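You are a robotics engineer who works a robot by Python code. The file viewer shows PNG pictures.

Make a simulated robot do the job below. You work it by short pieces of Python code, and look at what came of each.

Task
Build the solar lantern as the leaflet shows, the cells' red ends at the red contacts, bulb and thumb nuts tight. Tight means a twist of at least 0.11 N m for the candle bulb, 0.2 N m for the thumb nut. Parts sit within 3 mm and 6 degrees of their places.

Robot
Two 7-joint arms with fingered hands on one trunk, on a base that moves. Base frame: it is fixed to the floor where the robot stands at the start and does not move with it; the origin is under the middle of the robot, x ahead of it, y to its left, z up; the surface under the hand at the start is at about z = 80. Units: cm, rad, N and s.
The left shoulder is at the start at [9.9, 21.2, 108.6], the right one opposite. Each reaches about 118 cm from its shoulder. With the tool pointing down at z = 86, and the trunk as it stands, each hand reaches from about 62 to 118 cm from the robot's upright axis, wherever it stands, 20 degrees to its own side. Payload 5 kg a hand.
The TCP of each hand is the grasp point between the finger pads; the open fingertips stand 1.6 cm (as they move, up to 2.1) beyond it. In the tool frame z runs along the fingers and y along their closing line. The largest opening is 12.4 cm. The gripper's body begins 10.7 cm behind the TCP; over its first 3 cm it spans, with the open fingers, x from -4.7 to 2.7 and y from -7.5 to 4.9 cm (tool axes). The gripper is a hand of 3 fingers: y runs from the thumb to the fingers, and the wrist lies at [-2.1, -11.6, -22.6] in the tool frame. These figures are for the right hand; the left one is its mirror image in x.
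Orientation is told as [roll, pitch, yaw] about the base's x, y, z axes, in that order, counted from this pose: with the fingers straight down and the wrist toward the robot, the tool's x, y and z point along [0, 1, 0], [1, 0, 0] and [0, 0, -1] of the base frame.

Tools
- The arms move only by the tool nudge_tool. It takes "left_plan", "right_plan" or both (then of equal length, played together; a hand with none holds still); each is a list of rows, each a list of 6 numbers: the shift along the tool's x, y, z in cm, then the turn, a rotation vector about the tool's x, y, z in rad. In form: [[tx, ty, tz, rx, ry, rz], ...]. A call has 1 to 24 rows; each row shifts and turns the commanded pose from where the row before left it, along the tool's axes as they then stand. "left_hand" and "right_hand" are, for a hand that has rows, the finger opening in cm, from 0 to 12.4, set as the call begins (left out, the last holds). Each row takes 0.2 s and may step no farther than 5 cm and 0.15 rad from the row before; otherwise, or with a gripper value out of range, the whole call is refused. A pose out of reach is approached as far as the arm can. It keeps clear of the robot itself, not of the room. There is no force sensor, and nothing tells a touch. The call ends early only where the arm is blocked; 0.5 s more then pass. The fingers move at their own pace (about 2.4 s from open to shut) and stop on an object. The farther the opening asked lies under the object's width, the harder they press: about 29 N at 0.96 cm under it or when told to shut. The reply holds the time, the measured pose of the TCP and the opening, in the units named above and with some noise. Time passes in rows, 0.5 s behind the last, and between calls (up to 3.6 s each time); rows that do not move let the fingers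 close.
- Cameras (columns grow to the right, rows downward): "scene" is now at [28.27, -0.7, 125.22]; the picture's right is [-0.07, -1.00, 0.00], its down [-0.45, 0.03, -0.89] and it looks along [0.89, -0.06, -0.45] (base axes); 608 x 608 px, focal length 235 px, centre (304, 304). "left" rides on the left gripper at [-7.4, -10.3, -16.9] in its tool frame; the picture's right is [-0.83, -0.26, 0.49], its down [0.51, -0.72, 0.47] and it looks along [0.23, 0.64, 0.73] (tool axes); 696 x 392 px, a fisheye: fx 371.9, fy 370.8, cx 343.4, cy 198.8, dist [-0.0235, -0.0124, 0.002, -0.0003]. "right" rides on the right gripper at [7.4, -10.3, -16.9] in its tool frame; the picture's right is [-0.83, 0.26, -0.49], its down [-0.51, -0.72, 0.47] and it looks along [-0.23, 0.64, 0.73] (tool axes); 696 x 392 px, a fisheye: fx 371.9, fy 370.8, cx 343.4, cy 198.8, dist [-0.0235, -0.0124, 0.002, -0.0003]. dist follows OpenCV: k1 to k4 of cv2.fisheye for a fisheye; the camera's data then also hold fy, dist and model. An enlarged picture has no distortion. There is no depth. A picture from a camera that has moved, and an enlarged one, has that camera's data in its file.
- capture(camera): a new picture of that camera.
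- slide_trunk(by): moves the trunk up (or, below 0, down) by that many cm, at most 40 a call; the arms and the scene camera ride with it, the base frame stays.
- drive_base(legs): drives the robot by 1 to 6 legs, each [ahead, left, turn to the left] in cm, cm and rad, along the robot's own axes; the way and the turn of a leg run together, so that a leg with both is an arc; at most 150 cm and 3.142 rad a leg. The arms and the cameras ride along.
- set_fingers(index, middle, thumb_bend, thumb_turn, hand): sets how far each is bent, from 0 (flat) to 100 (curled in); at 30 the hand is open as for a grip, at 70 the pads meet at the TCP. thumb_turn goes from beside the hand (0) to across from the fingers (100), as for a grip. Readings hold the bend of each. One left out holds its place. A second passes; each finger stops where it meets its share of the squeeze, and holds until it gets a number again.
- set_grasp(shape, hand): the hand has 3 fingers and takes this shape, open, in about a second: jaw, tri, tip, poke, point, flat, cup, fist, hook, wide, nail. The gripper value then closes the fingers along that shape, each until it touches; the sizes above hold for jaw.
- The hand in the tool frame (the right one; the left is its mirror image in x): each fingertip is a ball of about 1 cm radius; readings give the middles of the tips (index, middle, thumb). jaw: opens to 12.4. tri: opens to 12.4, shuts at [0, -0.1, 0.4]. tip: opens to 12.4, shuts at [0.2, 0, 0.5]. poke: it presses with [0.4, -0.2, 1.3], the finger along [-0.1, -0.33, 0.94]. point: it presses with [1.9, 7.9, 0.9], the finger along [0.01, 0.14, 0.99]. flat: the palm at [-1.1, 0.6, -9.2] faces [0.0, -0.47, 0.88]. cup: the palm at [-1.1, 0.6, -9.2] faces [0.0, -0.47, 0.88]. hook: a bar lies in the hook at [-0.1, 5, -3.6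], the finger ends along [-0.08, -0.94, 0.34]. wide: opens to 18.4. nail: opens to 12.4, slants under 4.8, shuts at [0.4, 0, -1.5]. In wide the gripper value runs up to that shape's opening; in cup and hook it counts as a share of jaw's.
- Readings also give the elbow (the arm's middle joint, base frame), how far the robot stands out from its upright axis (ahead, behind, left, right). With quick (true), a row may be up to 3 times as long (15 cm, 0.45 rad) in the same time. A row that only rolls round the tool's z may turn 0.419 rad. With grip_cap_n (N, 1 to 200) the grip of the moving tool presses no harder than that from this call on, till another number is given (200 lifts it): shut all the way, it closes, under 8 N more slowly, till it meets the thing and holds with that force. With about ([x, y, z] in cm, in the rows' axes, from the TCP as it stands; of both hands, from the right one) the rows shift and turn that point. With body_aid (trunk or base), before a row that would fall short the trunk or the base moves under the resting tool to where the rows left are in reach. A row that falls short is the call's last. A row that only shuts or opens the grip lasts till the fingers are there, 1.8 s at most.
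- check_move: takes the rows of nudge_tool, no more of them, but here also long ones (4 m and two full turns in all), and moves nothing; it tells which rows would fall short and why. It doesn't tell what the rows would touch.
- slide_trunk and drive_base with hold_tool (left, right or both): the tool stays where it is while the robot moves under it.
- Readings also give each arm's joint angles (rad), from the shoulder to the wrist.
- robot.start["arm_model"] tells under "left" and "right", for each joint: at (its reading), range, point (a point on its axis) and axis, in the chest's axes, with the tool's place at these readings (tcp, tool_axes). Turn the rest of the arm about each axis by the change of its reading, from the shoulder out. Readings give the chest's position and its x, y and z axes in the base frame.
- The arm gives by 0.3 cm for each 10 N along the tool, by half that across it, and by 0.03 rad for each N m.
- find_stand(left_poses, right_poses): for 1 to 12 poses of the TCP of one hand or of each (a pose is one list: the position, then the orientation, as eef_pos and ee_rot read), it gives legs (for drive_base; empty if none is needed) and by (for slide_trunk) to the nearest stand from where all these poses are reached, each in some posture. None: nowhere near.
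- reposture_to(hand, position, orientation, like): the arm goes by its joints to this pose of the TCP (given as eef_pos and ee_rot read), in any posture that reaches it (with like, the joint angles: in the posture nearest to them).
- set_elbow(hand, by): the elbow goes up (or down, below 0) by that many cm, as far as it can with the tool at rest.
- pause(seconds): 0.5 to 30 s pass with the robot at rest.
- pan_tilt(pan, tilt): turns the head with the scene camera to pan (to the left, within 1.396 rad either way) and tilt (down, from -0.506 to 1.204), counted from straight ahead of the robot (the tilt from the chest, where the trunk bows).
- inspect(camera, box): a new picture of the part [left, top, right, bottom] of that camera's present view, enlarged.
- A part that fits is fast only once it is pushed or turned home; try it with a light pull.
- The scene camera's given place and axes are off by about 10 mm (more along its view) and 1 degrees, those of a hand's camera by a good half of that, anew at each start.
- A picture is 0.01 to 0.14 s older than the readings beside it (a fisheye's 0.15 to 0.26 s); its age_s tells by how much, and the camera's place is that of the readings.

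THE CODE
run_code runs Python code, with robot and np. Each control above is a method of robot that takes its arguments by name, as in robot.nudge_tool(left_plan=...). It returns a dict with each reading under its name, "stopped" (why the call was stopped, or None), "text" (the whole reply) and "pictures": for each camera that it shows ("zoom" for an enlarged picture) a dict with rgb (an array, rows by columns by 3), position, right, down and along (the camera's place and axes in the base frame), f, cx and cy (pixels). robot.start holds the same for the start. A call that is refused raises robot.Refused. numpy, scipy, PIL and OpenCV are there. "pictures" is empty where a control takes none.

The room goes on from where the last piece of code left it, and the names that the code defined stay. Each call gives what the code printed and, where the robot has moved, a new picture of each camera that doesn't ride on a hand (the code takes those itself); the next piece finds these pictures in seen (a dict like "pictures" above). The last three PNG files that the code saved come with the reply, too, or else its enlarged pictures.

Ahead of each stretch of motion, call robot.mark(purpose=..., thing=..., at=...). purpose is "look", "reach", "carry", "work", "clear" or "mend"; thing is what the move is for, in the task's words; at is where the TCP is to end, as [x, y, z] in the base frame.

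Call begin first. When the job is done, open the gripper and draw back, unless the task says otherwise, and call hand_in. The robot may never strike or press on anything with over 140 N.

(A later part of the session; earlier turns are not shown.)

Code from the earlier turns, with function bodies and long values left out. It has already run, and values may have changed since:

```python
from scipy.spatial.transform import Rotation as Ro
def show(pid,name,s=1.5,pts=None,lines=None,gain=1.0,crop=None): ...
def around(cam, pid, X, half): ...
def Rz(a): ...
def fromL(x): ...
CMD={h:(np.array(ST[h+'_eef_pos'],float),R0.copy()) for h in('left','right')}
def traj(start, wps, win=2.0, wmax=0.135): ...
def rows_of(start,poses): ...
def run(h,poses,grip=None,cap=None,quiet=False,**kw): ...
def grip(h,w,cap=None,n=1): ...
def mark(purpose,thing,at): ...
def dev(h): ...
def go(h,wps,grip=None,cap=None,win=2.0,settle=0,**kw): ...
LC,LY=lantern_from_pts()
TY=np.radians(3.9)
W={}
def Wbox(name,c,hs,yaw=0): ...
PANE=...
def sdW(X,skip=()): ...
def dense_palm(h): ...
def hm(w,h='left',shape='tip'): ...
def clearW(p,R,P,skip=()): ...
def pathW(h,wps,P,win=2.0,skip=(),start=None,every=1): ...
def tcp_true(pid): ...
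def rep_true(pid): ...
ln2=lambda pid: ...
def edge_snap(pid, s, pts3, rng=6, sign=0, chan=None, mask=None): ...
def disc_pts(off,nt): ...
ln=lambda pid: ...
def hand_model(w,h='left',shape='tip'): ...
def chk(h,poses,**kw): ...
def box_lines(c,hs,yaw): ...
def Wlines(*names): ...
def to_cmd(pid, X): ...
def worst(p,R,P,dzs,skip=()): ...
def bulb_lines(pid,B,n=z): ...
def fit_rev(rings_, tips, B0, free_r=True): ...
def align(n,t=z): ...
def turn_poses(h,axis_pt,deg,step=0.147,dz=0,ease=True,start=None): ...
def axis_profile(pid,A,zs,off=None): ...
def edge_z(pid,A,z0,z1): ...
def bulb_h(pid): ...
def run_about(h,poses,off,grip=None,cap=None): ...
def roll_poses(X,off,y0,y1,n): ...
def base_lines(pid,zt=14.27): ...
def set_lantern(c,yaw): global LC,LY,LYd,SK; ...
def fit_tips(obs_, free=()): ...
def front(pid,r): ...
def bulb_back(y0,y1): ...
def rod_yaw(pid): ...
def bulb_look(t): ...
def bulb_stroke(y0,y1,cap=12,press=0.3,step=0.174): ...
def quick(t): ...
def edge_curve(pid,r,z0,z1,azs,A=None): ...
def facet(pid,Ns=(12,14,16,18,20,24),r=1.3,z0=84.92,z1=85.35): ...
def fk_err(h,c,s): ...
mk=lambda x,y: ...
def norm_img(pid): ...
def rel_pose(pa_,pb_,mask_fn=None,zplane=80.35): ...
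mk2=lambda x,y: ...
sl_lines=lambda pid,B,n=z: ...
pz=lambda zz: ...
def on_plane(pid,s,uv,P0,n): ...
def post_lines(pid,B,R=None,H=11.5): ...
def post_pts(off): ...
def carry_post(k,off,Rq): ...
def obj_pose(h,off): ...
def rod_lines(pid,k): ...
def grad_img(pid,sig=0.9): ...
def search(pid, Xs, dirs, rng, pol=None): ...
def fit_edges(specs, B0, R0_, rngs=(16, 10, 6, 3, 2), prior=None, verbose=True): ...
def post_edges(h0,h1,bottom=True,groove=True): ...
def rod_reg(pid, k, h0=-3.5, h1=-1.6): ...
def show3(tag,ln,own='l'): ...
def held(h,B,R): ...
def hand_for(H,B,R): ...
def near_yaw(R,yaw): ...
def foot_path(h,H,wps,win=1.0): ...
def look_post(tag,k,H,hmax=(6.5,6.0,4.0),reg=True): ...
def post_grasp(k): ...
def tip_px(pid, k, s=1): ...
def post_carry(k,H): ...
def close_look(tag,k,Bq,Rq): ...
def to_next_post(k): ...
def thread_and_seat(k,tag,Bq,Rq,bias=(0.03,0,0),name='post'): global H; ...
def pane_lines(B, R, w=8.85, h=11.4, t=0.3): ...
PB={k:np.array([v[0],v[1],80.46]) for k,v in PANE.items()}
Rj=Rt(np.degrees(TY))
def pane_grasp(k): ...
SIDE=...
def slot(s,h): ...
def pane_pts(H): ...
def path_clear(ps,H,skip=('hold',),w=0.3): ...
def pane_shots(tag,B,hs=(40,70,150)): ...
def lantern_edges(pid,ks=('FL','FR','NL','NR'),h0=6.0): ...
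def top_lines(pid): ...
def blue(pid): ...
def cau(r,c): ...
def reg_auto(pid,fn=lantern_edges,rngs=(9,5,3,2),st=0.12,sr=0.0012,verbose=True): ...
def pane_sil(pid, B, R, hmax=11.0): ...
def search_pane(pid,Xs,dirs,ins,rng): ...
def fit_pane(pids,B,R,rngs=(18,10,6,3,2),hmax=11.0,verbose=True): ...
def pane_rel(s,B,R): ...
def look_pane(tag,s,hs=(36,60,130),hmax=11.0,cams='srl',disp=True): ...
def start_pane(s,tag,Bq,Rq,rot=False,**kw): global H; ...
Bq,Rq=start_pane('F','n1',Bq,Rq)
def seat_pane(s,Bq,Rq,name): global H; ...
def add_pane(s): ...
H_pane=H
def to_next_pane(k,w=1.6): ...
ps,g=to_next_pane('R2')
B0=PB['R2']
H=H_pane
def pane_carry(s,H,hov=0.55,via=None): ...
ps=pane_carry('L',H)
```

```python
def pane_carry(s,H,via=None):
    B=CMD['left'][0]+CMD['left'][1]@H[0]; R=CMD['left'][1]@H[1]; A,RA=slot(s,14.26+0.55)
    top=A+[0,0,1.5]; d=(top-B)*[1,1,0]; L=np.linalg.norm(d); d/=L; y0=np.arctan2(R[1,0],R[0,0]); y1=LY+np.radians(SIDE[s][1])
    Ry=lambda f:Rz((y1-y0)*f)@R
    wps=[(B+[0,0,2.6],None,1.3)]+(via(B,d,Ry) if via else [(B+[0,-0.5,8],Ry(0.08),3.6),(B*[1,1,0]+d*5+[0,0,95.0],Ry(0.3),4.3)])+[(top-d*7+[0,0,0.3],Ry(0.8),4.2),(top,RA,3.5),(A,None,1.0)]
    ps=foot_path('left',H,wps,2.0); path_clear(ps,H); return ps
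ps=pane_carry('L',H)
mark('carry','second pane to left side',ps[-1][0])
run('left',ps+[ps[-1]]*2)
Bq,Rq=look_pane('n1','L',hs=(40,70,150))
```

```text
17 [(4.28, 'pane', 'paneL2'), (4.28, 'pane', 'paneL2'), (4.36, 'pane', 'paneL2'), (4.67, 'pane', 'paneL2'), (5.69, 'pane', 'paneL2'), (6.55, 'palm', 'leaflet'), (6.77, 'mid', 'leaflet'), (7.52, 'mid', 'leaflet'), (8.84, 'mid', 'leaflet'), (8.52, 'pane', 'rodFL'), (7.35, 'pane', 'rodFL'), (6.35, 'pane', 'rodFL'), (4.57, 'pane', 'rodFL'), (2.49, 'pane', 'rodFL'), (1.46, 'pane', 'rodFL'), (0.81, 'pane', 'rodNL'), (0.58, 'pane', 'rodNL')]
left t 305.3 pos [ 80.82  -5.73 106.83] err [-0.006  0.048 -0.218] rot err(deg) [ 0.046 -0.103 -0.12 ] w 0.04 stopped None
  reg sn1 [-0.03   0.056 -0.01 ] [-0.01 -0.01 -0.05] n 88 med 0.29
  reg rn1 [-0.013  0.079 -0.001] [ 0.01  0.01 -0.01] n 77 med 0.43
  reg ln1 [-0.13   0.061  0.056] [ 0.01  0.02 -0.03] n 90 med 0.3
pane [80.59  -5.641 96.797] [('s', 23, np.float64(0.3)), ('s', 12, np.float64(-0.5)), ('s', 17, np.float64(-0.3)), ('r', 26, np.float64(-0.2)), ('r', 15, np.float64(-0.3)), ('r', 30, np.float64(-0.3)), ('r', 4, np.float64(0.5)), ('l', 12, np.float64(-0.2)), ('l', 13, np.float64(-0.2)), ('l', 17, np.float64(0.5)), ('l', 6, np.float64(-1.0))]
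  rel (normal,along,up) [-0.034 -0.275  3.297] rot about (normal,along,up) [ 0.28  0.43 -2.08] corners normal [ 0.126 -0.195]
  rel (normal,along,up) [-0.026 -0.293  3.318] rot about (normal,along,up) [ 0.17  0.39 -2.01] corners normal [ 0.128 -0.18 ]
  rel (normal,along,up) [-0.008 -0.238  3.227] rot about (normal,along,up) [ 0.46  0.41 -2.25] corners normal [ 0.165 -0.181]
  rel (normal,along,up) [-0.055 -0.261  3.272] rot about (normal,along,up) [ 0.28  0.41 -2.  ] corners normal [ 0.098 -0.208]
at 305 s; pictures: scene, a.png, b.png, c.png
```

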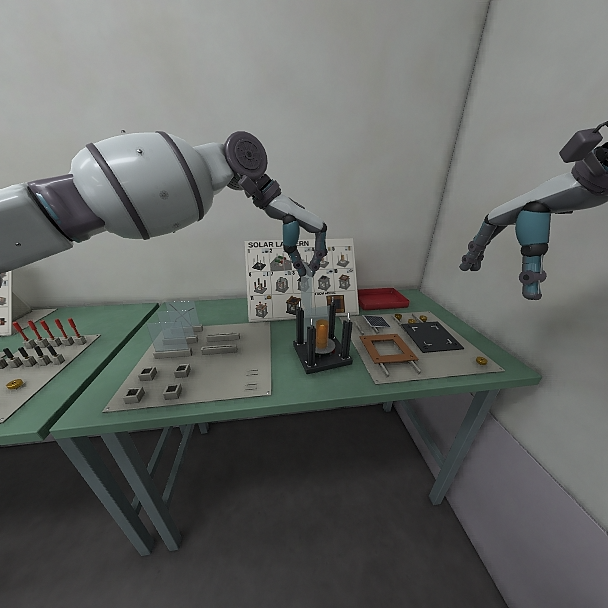

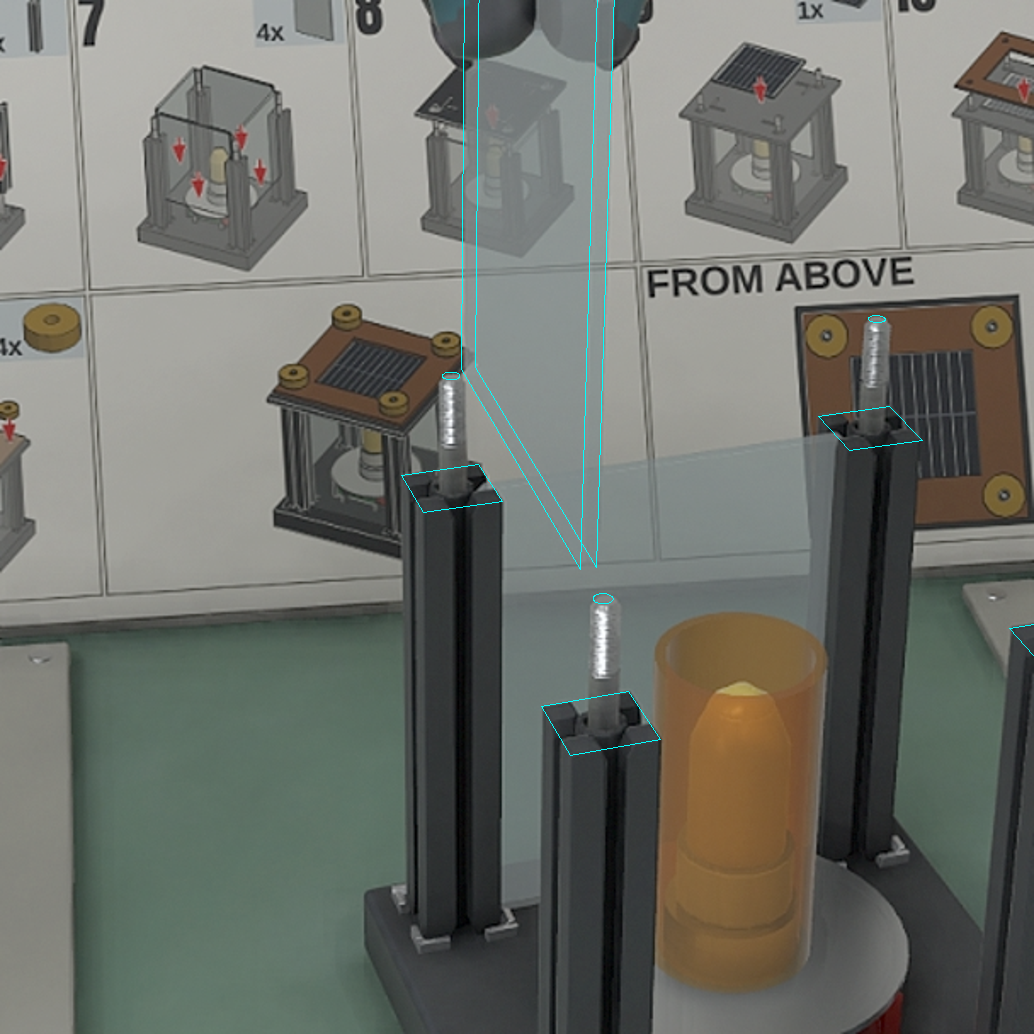

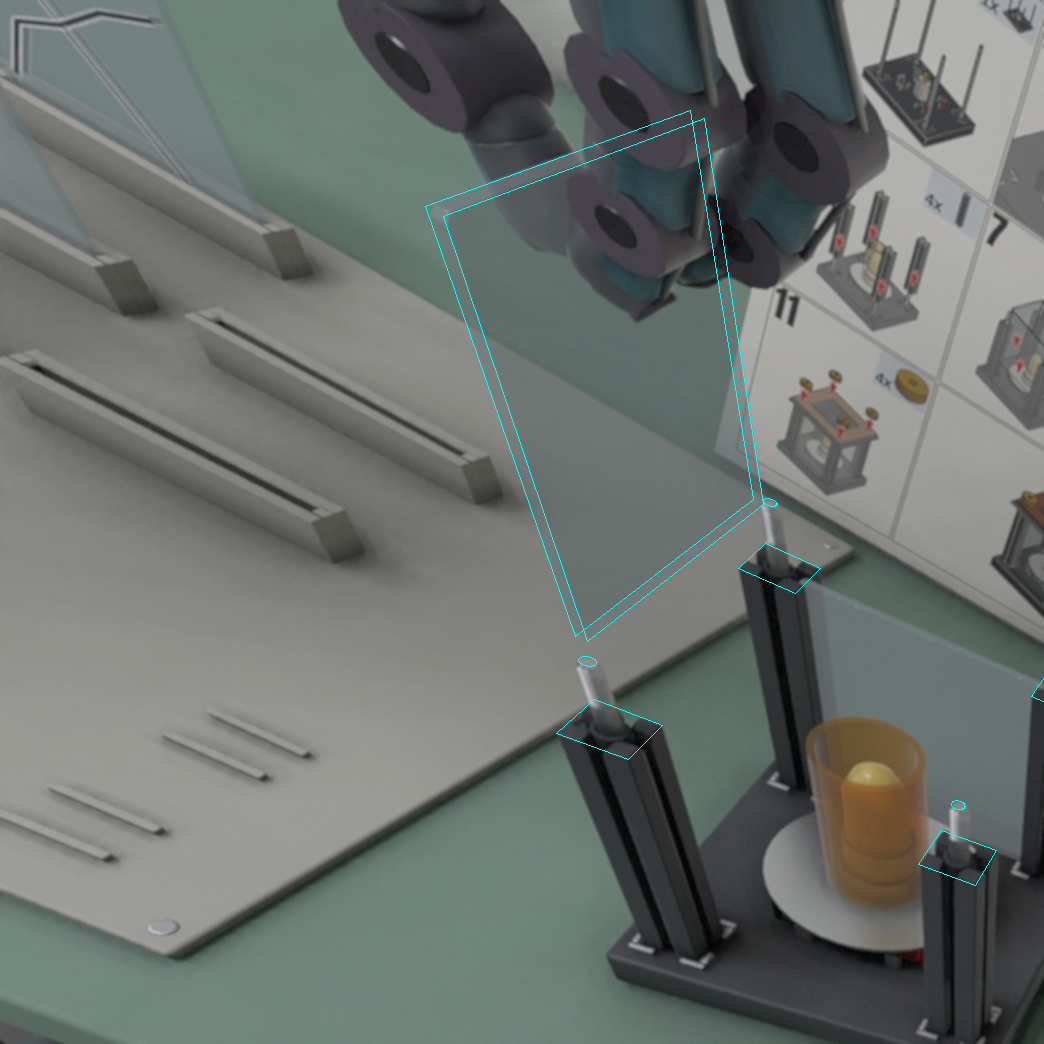

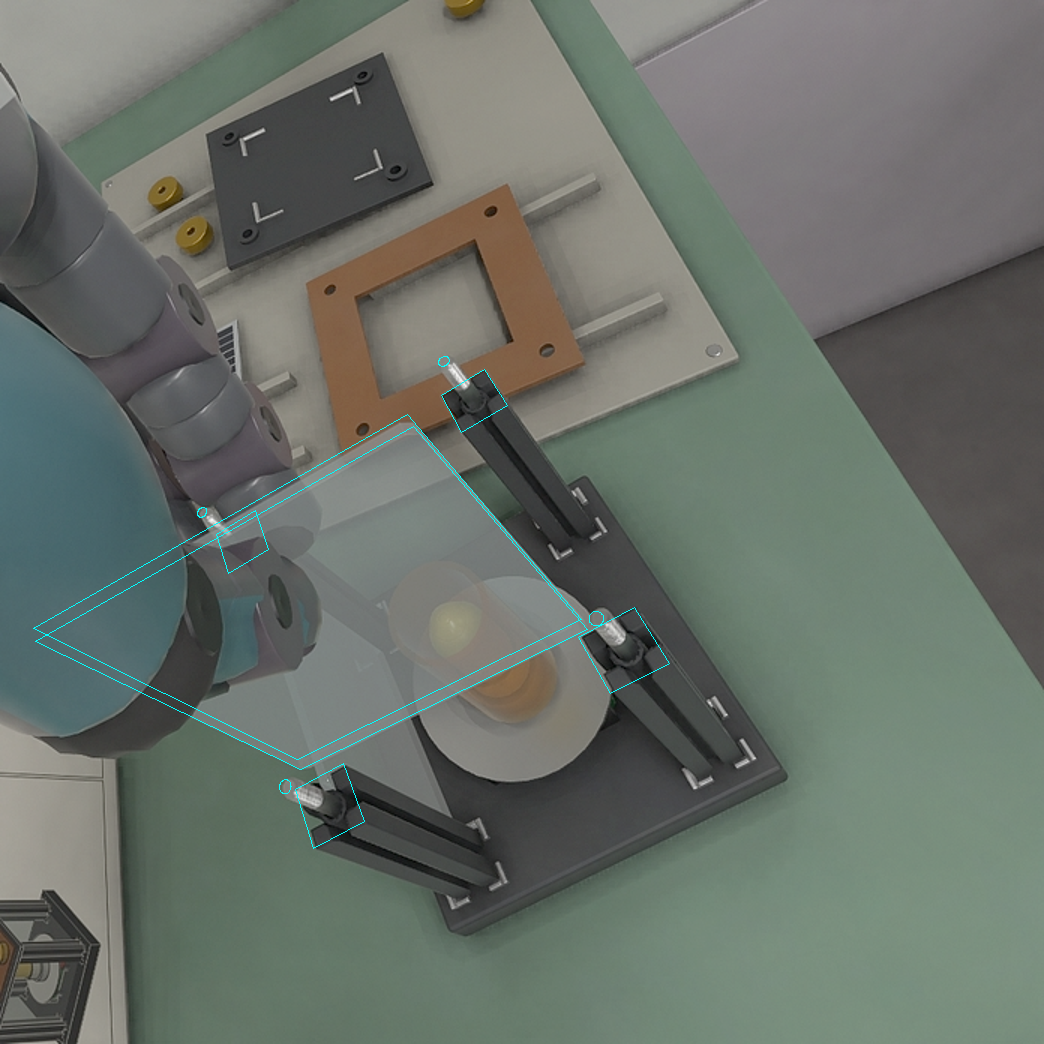

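```python
def insert_pane(s,Bq,Rq,name):
    global H
    H=held('left',Bq,Rq); A,RA=slot(s,11.5)
    ps=foot_path('left',H,[(A+[0,0,3.0],RA,0.5),(A+[0,0,0.4],RA,0.9)])
    run('left',ps+[ps[-1]]*2,quiet=True); dev('left')
    Bq,Rq=look_pane('n1',s,disp=False); e,r=pane_rel(s,Bq,Rq)
    if np.abs(e[:2]).max()>0.3 or np.abs(r).max()>1.2 or abs(e[2]-0.4)>0.2: print('STOP 1'); return False,Bq,Rq
    H=held('left',Bq,Rq); R=RA if abs(r[2])>0.5 else Rq
    run('left',[hand_for(H,A+[0,0,dz],R) for dz in(0.35,0.2,0.03,-0.17,-0.42,-0.7,-0.7,-0.7)],quiet=True); d,_=dev('left')
    Bq,Rq=look_pane('n1',s); e,r=pane_rel(s,Bq,Rq)
    if d[2]>0.2 or e[2]>-0.5 or np.abs(e[:2]).max()>0.15 or np.abs(r).max()>1.2: print('STOP 2'); return False,Bq,Rq
    seat_pane(s,Bq,Rq,name); return True,Bq,Rq
ok,Bq,Rq=insert_pane('L',Bq,Rq,'second pane')
```

```text
dev left [ 81.161  -5.619 103.943] off [ 0.025  0.031 -0.208] [-0.005 -0.109 -0.031]
  reg sn1 [-0.086  0.058  0.026] [-0.01 -0.01 -0.05] n 77 med 0.3
  reg rn1 [ 0.005  0.06  -0.041] [ 0.    0.01 -0.03] n 69 med 0.33
  reg ln1 [-0.14   0.017  0.068] [ 0.01  0.02 -0.05] n 92 med 0.31
pane [80.916 -5.581 93.859] [('s', 18, np.float64(-0.4)), ('s', 13, np.float64(0.5)), ('s', 1, np.float64(0.3)), ('r', 23, np.float64(-0.0)), ('r', 15, np.float64(0.2)), ('r', 24, np.float64(0.3)), ('r', 4, np.float64(-0.1)), ('l', 15, np.float64(0.5)), ('l', 9, np.float64(-0.7)), ('l', 18, np.float64(-0.0)), ('l', 6, np.float64(0.5))]
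  rel (normal,along,up) [-0.015  0.056  0.359] rot about (normal,along,up) [-0.1  -0.18  0.06] corners normal [-0.02  -0.011]
  rel (normal,along,up) [-0.024  0.093  0.328] rot about (normal,along,up) [ 0.05 -0.2   0.06] corners normal [-0.029 -0.019]
  rel (normal,along,up) [-0.047  0.017  0.433] rot about (normal,along,up) [-0.07 -0.17  0.06] corners normal [-0.051 -0.042]
  rel (normal,along,up) [-0.006  0.04   0.354] rot about (normal,along,up) [-0.05 -0.08 -0.01] corners normal [-0.005 -0.007]
  rel (normal,along,up) [-0.015  0.056  0.359] rot about (normal,along,up) [-0.1  -0.18  0.06] corners normal [-0.02  -0.011]
  dev left [ 81.004  -5.589 103.031] off [-0.081  0.09  -0.061] [ 0.008 -0.056 -0.107]
  reg sn1 [-0.094  0.057  0.026] [-0.01 -0.01 -0.04] n 76 med 0.35
  reg rn1 [ 0.005  0.051 -0.046] [-0.    0.01 -0.03] n 70 med 0.43
  reg ln1 [-0.012 -0.037 -0.019] [ 0.01  0.   -0.03] n 90 med 0.35
pane [80.888 -5.618 92.837] [('s', 15, np.float64(0.3)), ('s', 8, np.float64(-0.1)), ('s', 1, np.float64(-0.5)), ('r', 22, np.float64(0.0)), ('r', 13, np.float64(0.2)), ('r', 19, np.float64(0.2)), ('r', 4, np.float64(0.7)), ('l', 10, np.float64(0.0)), ('l', 6, np.float64(0.1)), ('l', 19, np.float64(0.3)), ('l', 6, np.float64(-0.0))]
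  rel (normal,along,up) [ 0.014  0.02  -0.663] rot about (normal,along,up) [ 0.04 -0.02  0.02] corners normal [0.012 0.015]
  rel (normal,along,up) [ 0.035  0.028 -0.635] rot about (normal,along,up) [ 0.16 -0.18  0.07] corners normal [0.029 0.04 ]
  rel (normal,along,up) [ 0.013  0.013 -0.684] rot about (normal,along,up) [-0.07  0.04  0.04] corners normal [0.01  0.016]
  rel (normal,along,up) [ 0.011  0.019 -0.658] rot about (normal,along,up) [-0.01 -0.04 -0.02] corners normal [0.012 0.009]
  rel (normal,along,up) [ 0.014  0.02  -0.663] rot about (normal,along,up) [ 0.04 -0.02  0.02] corners normal [0.012 0.015]
[('itip', (1.13, 'sleeveL')), ('idist', (1.21, 'sleeveL')), ('mid', (1.33, 'pFL'))] [('itip', (0.34, 'sleeveL')), ('idist', (0.51, 'sleeveL')), ('mid', (0.81, 'sleeveL'))]
left t 311.1 pos [81.03 -5.55 92.21] err [-0.041  0.122  0.075] rot err(deg) [-0.019 -0.27  -0.133] w 0.04 stopped None
  dev left [81.043 -5.609 92.201] off [-0.028  0.063  0.066] [-0.036 -0.248 -0.041]
at 311 s; pictures: scene, a.png, b.png, c.png
```

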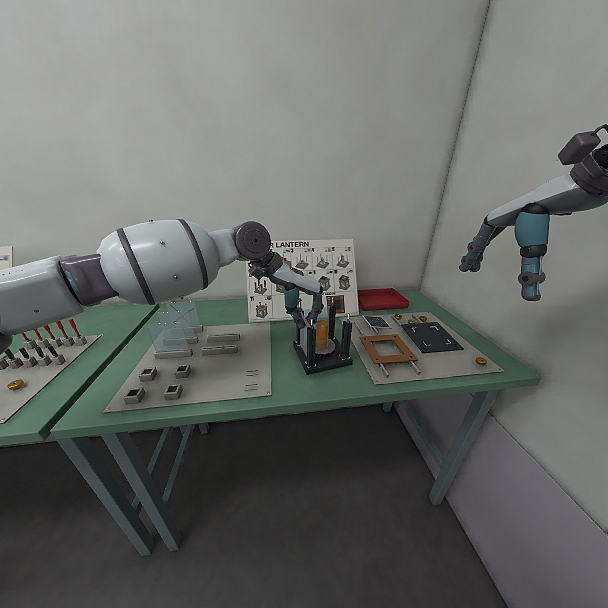

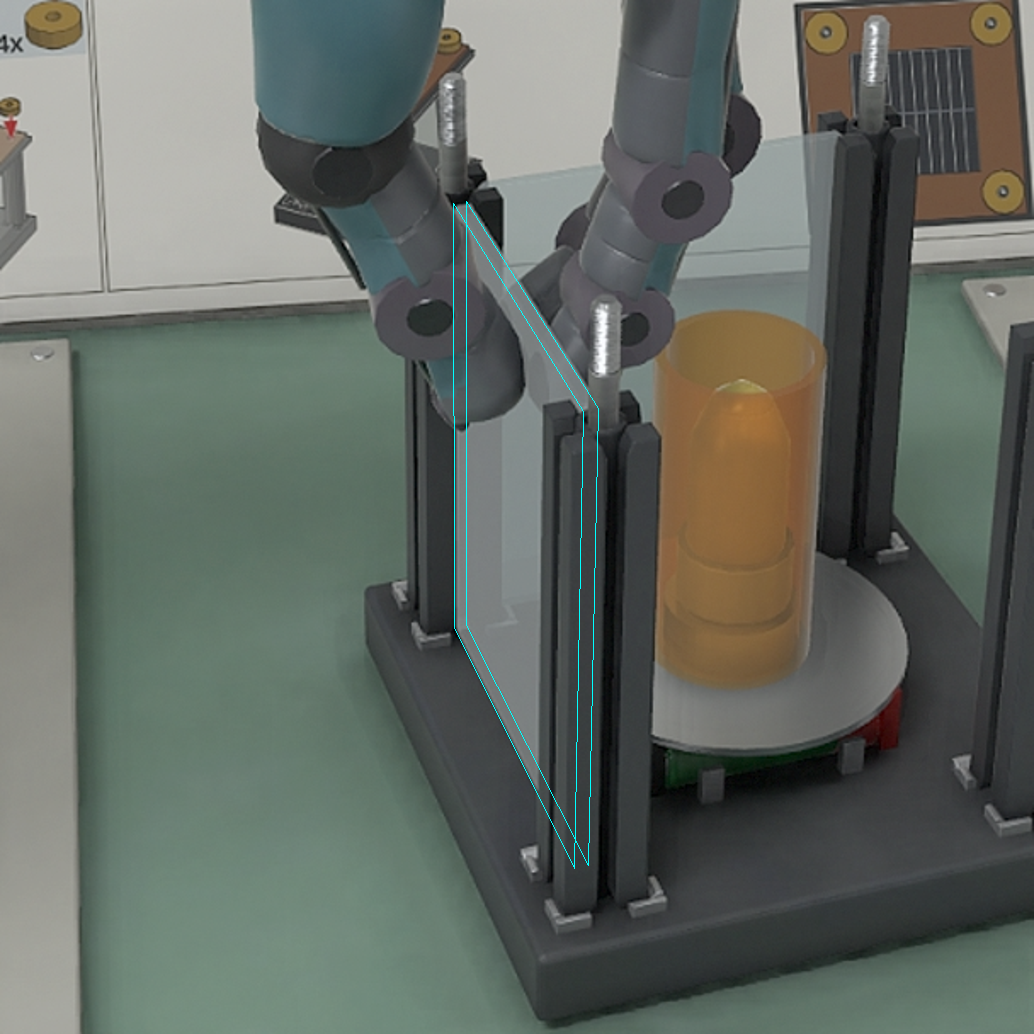

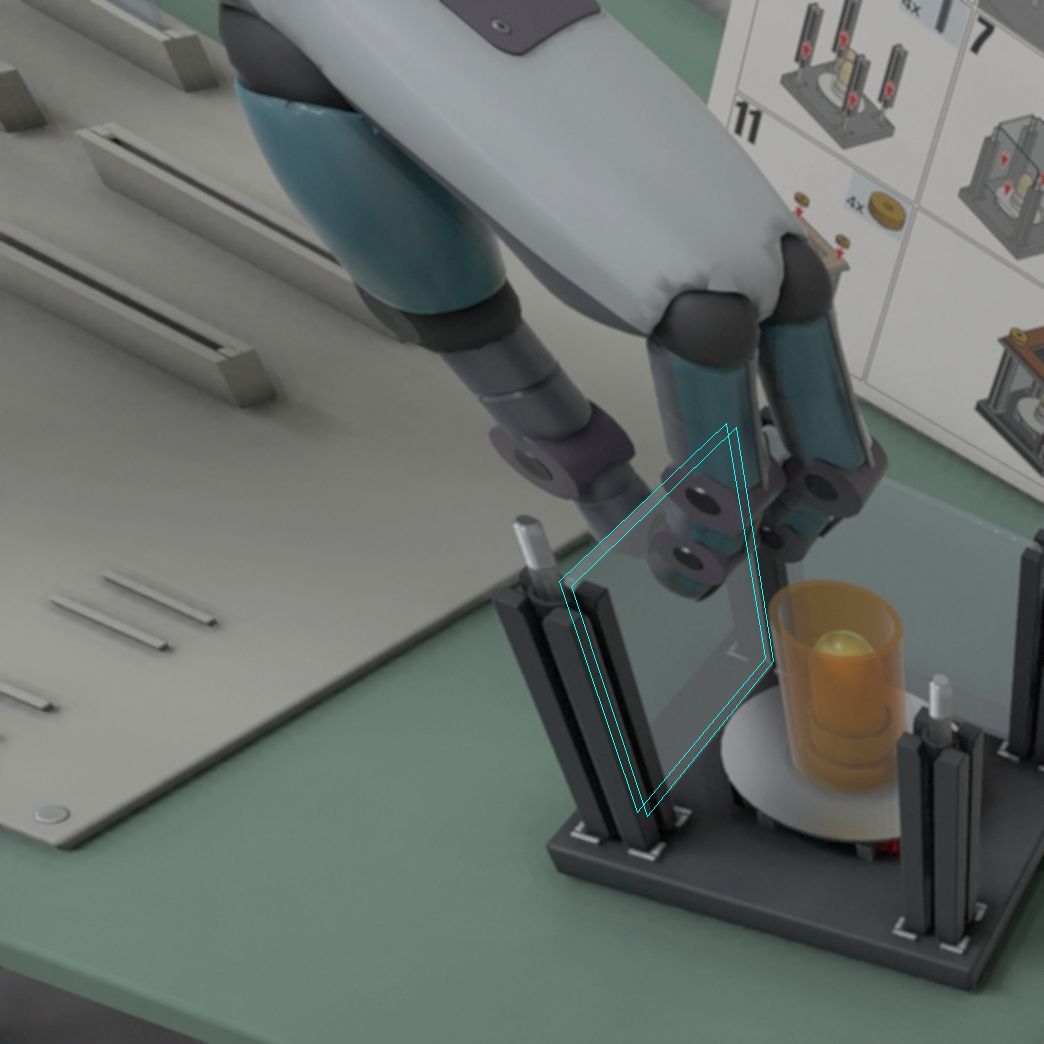

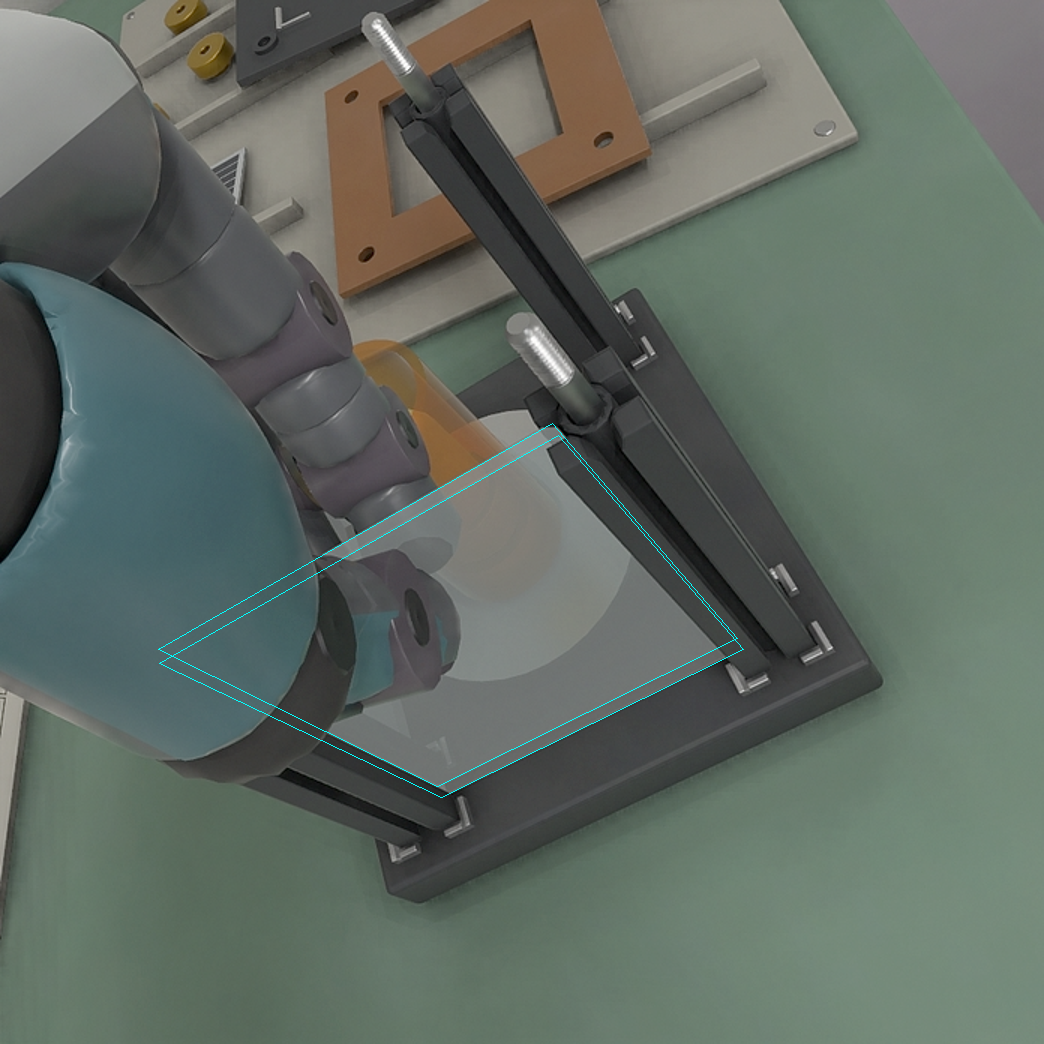

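```python
add_pane('L')
H_pane2=H
def to_next_pane(k,w=1.6):
    p,Rh=CMD['left']; g=pane_grasp(k); d=(g-p)*[1,1,0]; d/=np.linalg.norm(d)
    wps=[(p+[0,0,2.5],None,1.8),(p*[1,1,0]+[0,0,98.6],None,3.5),(p*[1,1,0]+d*3+[0,0,100.2],None,4.5),(g-d*4+[0,0,7.5],Rj,4.7),(g+[0,0,4.2],None,3.0)]
    ps=traj(CMD['left'],wps); P=hm(w,shape='jaw'); print(len(ps),[min(v[0] for v in clearW(p_,R,P).values()) for p_,R in ps]); return ps,g
ps,g=to_next_pane('L1')
mark('clear','second pane',CMD['left'][0]+[0,0,8])
run('left',[CMD['left']],grip=1.6,quiet=True)
mark('reach','third pane',g)
run('left',ps); B0=PB['L1']
around('scene','sL',fromL([0,0,7]),42); show('sL','b.png',s=1.7,gain=1.4,lines=top_lines('sL')+pane_lines(*slot('L',0)))
around('scene','sg5',B0+[0,0,7],36); show('sg5','a.png',s=1.7,lines=pane_lines(B0,Rz(TY)))
around('left','lg5',B0+[0,0,7],150); show('lg5','c.png',s=1.5,lines=pane_lines(B0,Rz(TY)))
```

```text
18 [0.46, 0.47, 2.0, 2.41, 3.43, 5.37, 7.5, 9.49, 11.89, 11.8, 12.06, 9.42, 7.08, 5.48, 4.81, 3.65, 2.44, 2.06]
left t 316.6 pos [83.69 32.67 94.87] err [ 0.13   0.192 -0.14 ] rot err(deg) [ 0.08  -0.339 -0.347] w 1.5 stopped None
at 317 s; pictures: scene, b.png, a.png, c.png
```

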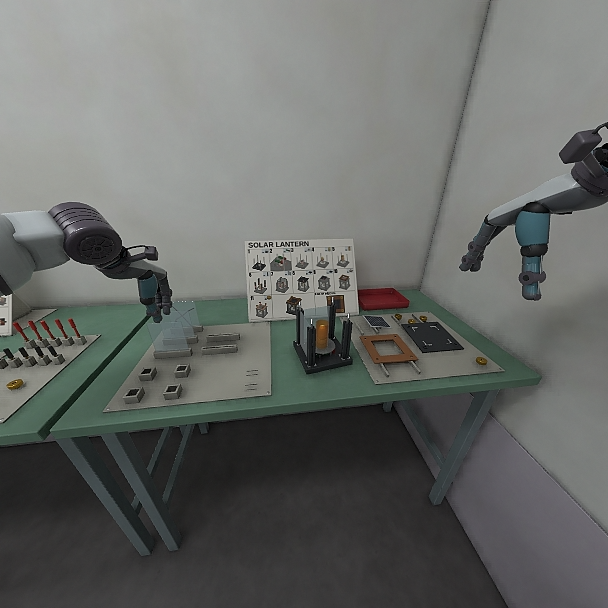

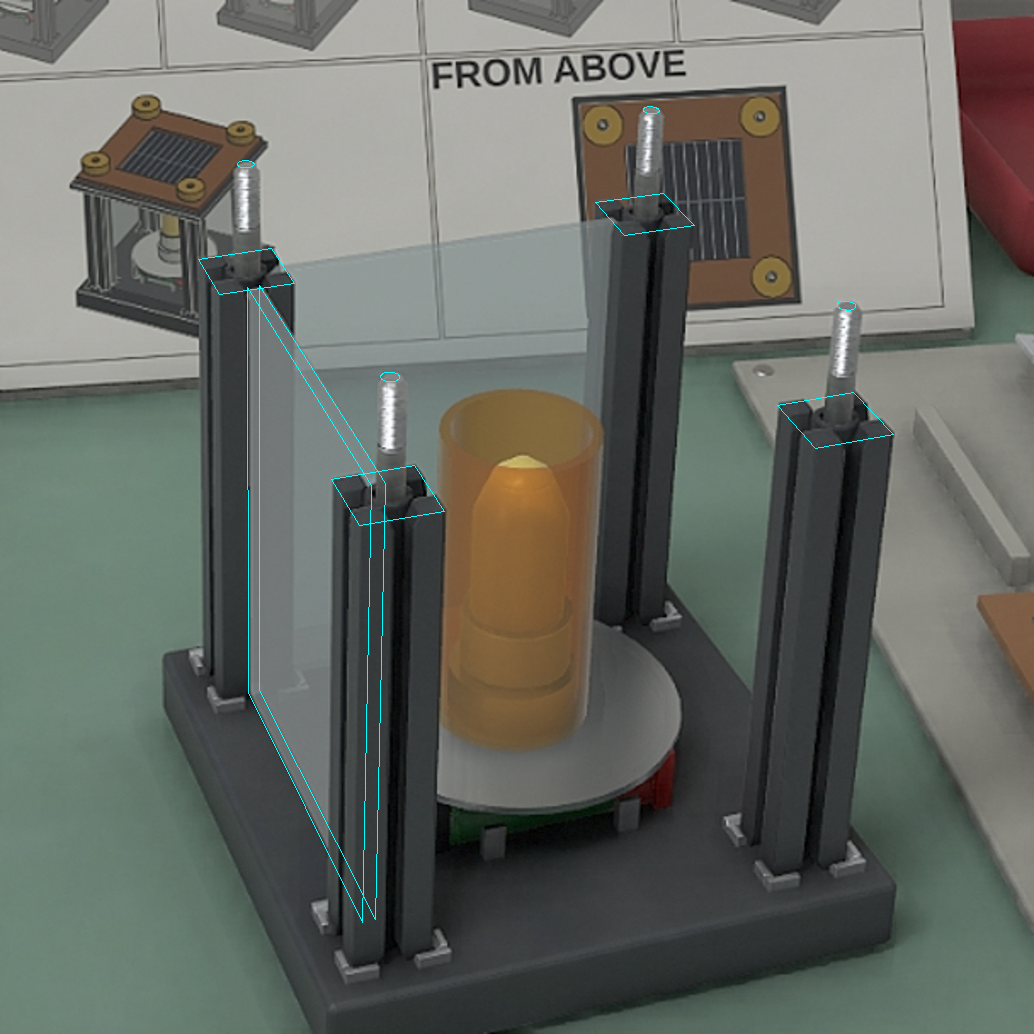

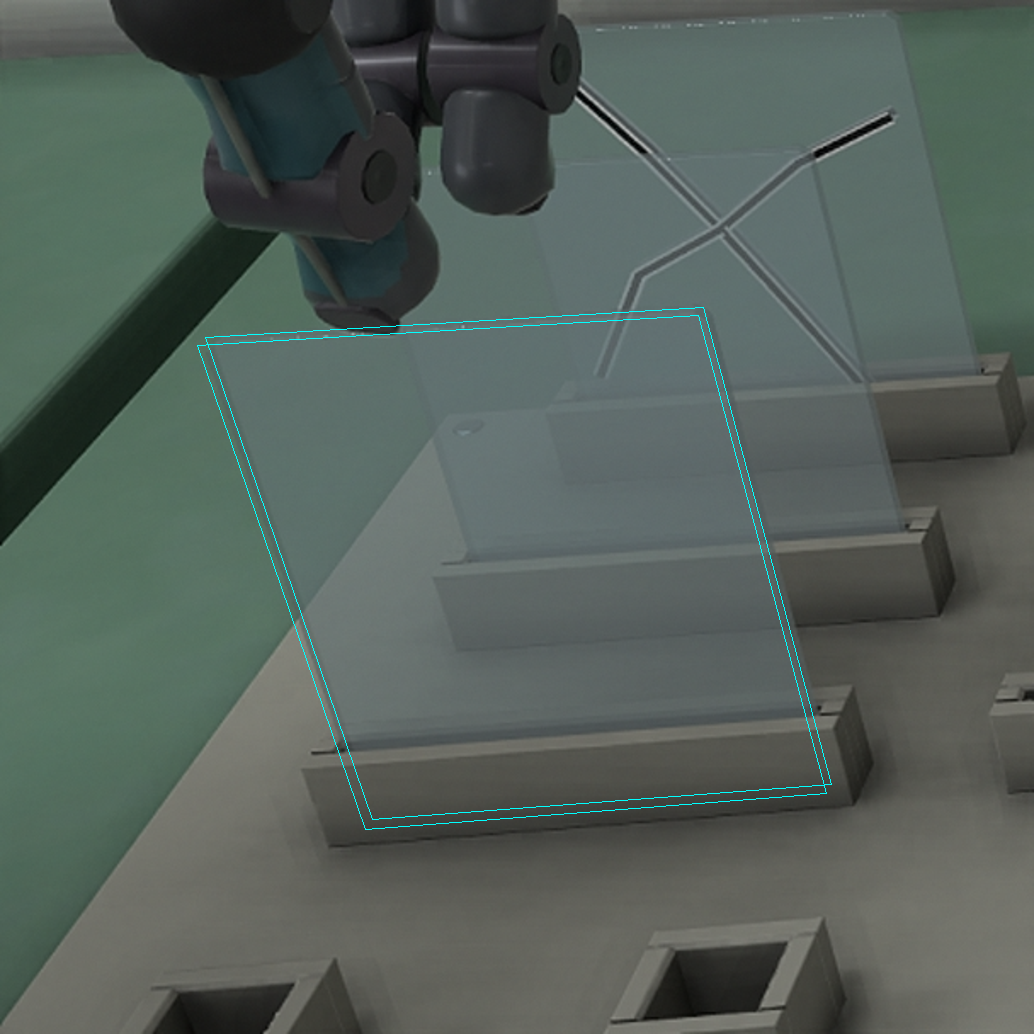

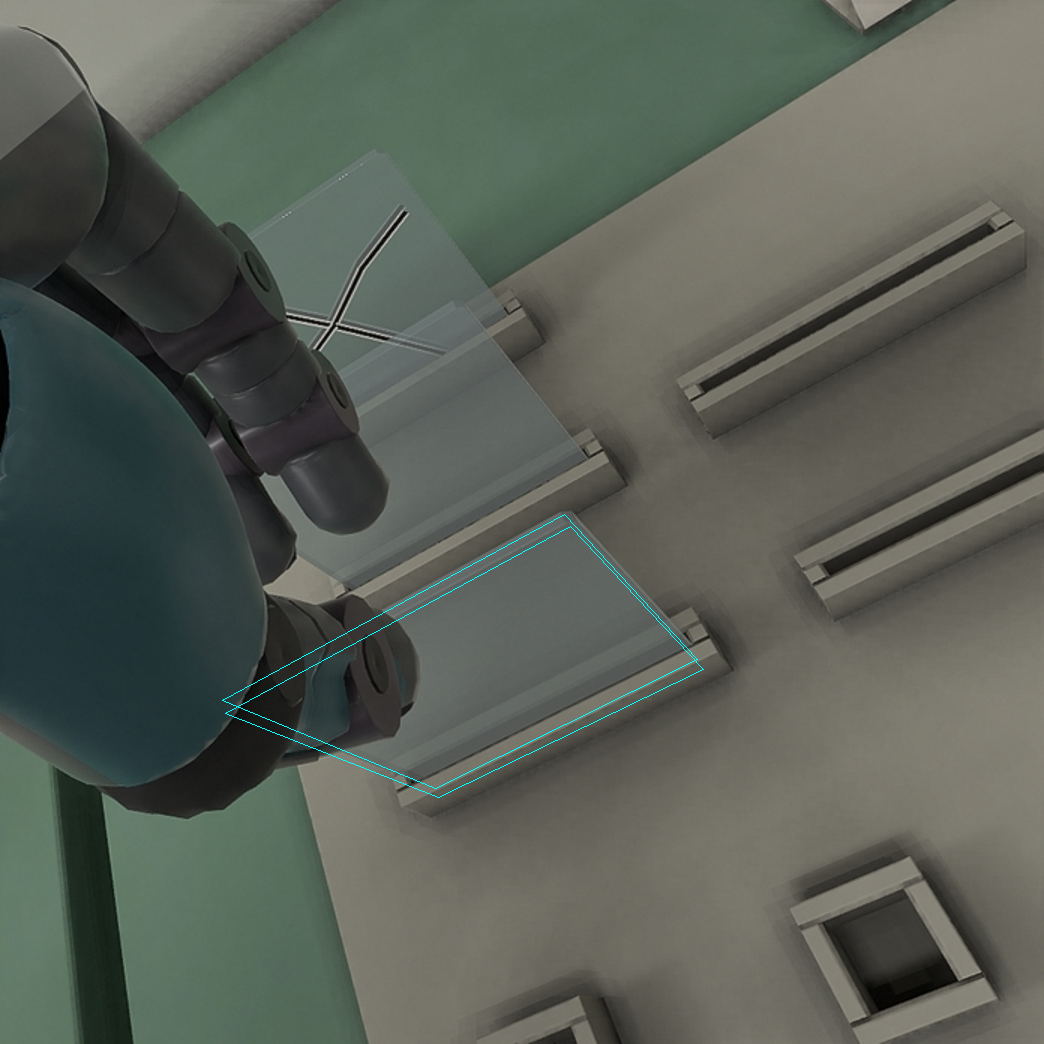

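```python
go('left',[(g+[0,0,1.0],None,1.8),(g,None,1.0)],win=1.0,quiet=True)
grip('left',0,cap=14,n=1)
W.pop('paneL1')
H=(0.5*(H_pane[0]+H_pane2[0]),Ro.from_matrix([H_pane[1],H_pane2[1]]).mean().as_matrix())
ps=pane_carry('R',H,via=lambda B,d,Ry:[(B+[0,-0.5,7],None,3.6),(B*[1,1,0]+d*8+[0,0,94.5],Ry(0.1),4.5),(B*[1,1,0]+d*24+[0,0,98.6],Ry(0.45),4.6)])
r=chk('left',ps[:24])
mark('carry','third pane to right side',ps[-1][0])
run('left',ps+[ps[-1]]*2)
Bq,Rq=look_pane('n1','R',hs=(40,80,150))
```

```text
left t 318.9 pos [83.62 32.61 90.58] err [ 0.06   0.132 -0.23 ] rot err(deg) [ 0.194 -0.332 -0.347] w 0.0 stopped None
  tips [[-0.82, 0.88, 0.48], [1.58, 1.04, 0.38], [0.0, -0.97, 0.4]] bend [70.0, 70.0, 70.0, 100.0]
19 [(3.15, 'iprox', 'paneL2'), (3.49, 'idist', 'paneL2'), (4.37, 'iprox', 'paneL2'), (5.87, 'mid', 'paneL2'), (6.91, 'pane', 'paneL2'), (7.0, 'pane', 'paneL2'), (7.48, 'pane', 'paneL2'), (9.56, 'pane', 'paneL2'), (12.07, 'mid', 'leaflet'), (11.17, 'pane', 'rodFL'), (8.25, 'pane', 'rodFL'), (6.0, 'pane', 'rodFL'), (3.45, 'pane', 'rodFL'), (2.35, 'pane', 'rodFL'), (4.5, 'pane', 'rodNR'), (2.47, 'pane', 'rodNR'), (1.47, 'pane', 'rodFR'), (0.81, 'pane', 'rodNR'), (0.58, 'pane', 'rodFR')]
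every row is in reach
left fingertips at the last pose, as now bent (base frame): [[82.7, -16.4, 106.4], [85.0, -16.0, 106.5], [83.0, -14.4, 106.4]]
left t 323.5 pos [ 83.25 -15.51 106.86] err [-0.073 -0.069 -0.197] rot err(deg) [-0.065 -0.23  -0.411] w 0.0 stopped None
  reg sn1 [-0.034  0.047 -0.025] [ 0.01 -0.01 -0.04] n 93 med 0.4
  reg rn1 [-0.038  0.035  0.016] [ 0.01  0.01 -0.04] n 103 med 0.25
  reg ln1 [-0.108  0.005 -0.006] [0.   0.02 0.02] n 52 med 0.3
pane [ 83.112 -15.638  96.922] [('s', 26, np.float64(-0.0)), ('s', 18, np.float64(0.0)), ('s', 25, np.float64(0.0)), ('r', 9, np.float64(-1.5)), ('r', 8, np.float64(0.1)), ('r', 3, np.float64(-0.0)), ('r', 1, np.float64(-0.8)), ('r', 6, np.float64(0.6)), ('l', 26, np.float64(0.2)), ('l', 13, np.float64(0.3)), ('l', 24, np.float64(0.0)), ('l', 6, np.float64(0.0))]
  rel (normal,along,up) [ 0.275 -0.199  3.422] rot about (normal,along,up) [ 0.13 -1.01 -0.07] corners normal [0.28 0.27]
  rel (normal,along,up) [ 0.287 -0.164  3.408] rot about (normal,along,up) [ 0.04 -0.94 -0.06] corners normal [0.291 0.282]
  rel (normal,along,up) [ 0.271 -0.204  3.427] rot about (normal,along,up) [ 0.13 -1.02 -0.09] corners normal [0.277 0.264]
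  rel (normal,along,up) [ 0.291 -0.192  3.385] rot about (normal,along,up) [ 0.16 -1.01  0.27] corners normal [0.271 0.312]
at 324 s; pictures: scene, a.png, b.png, c.png
```

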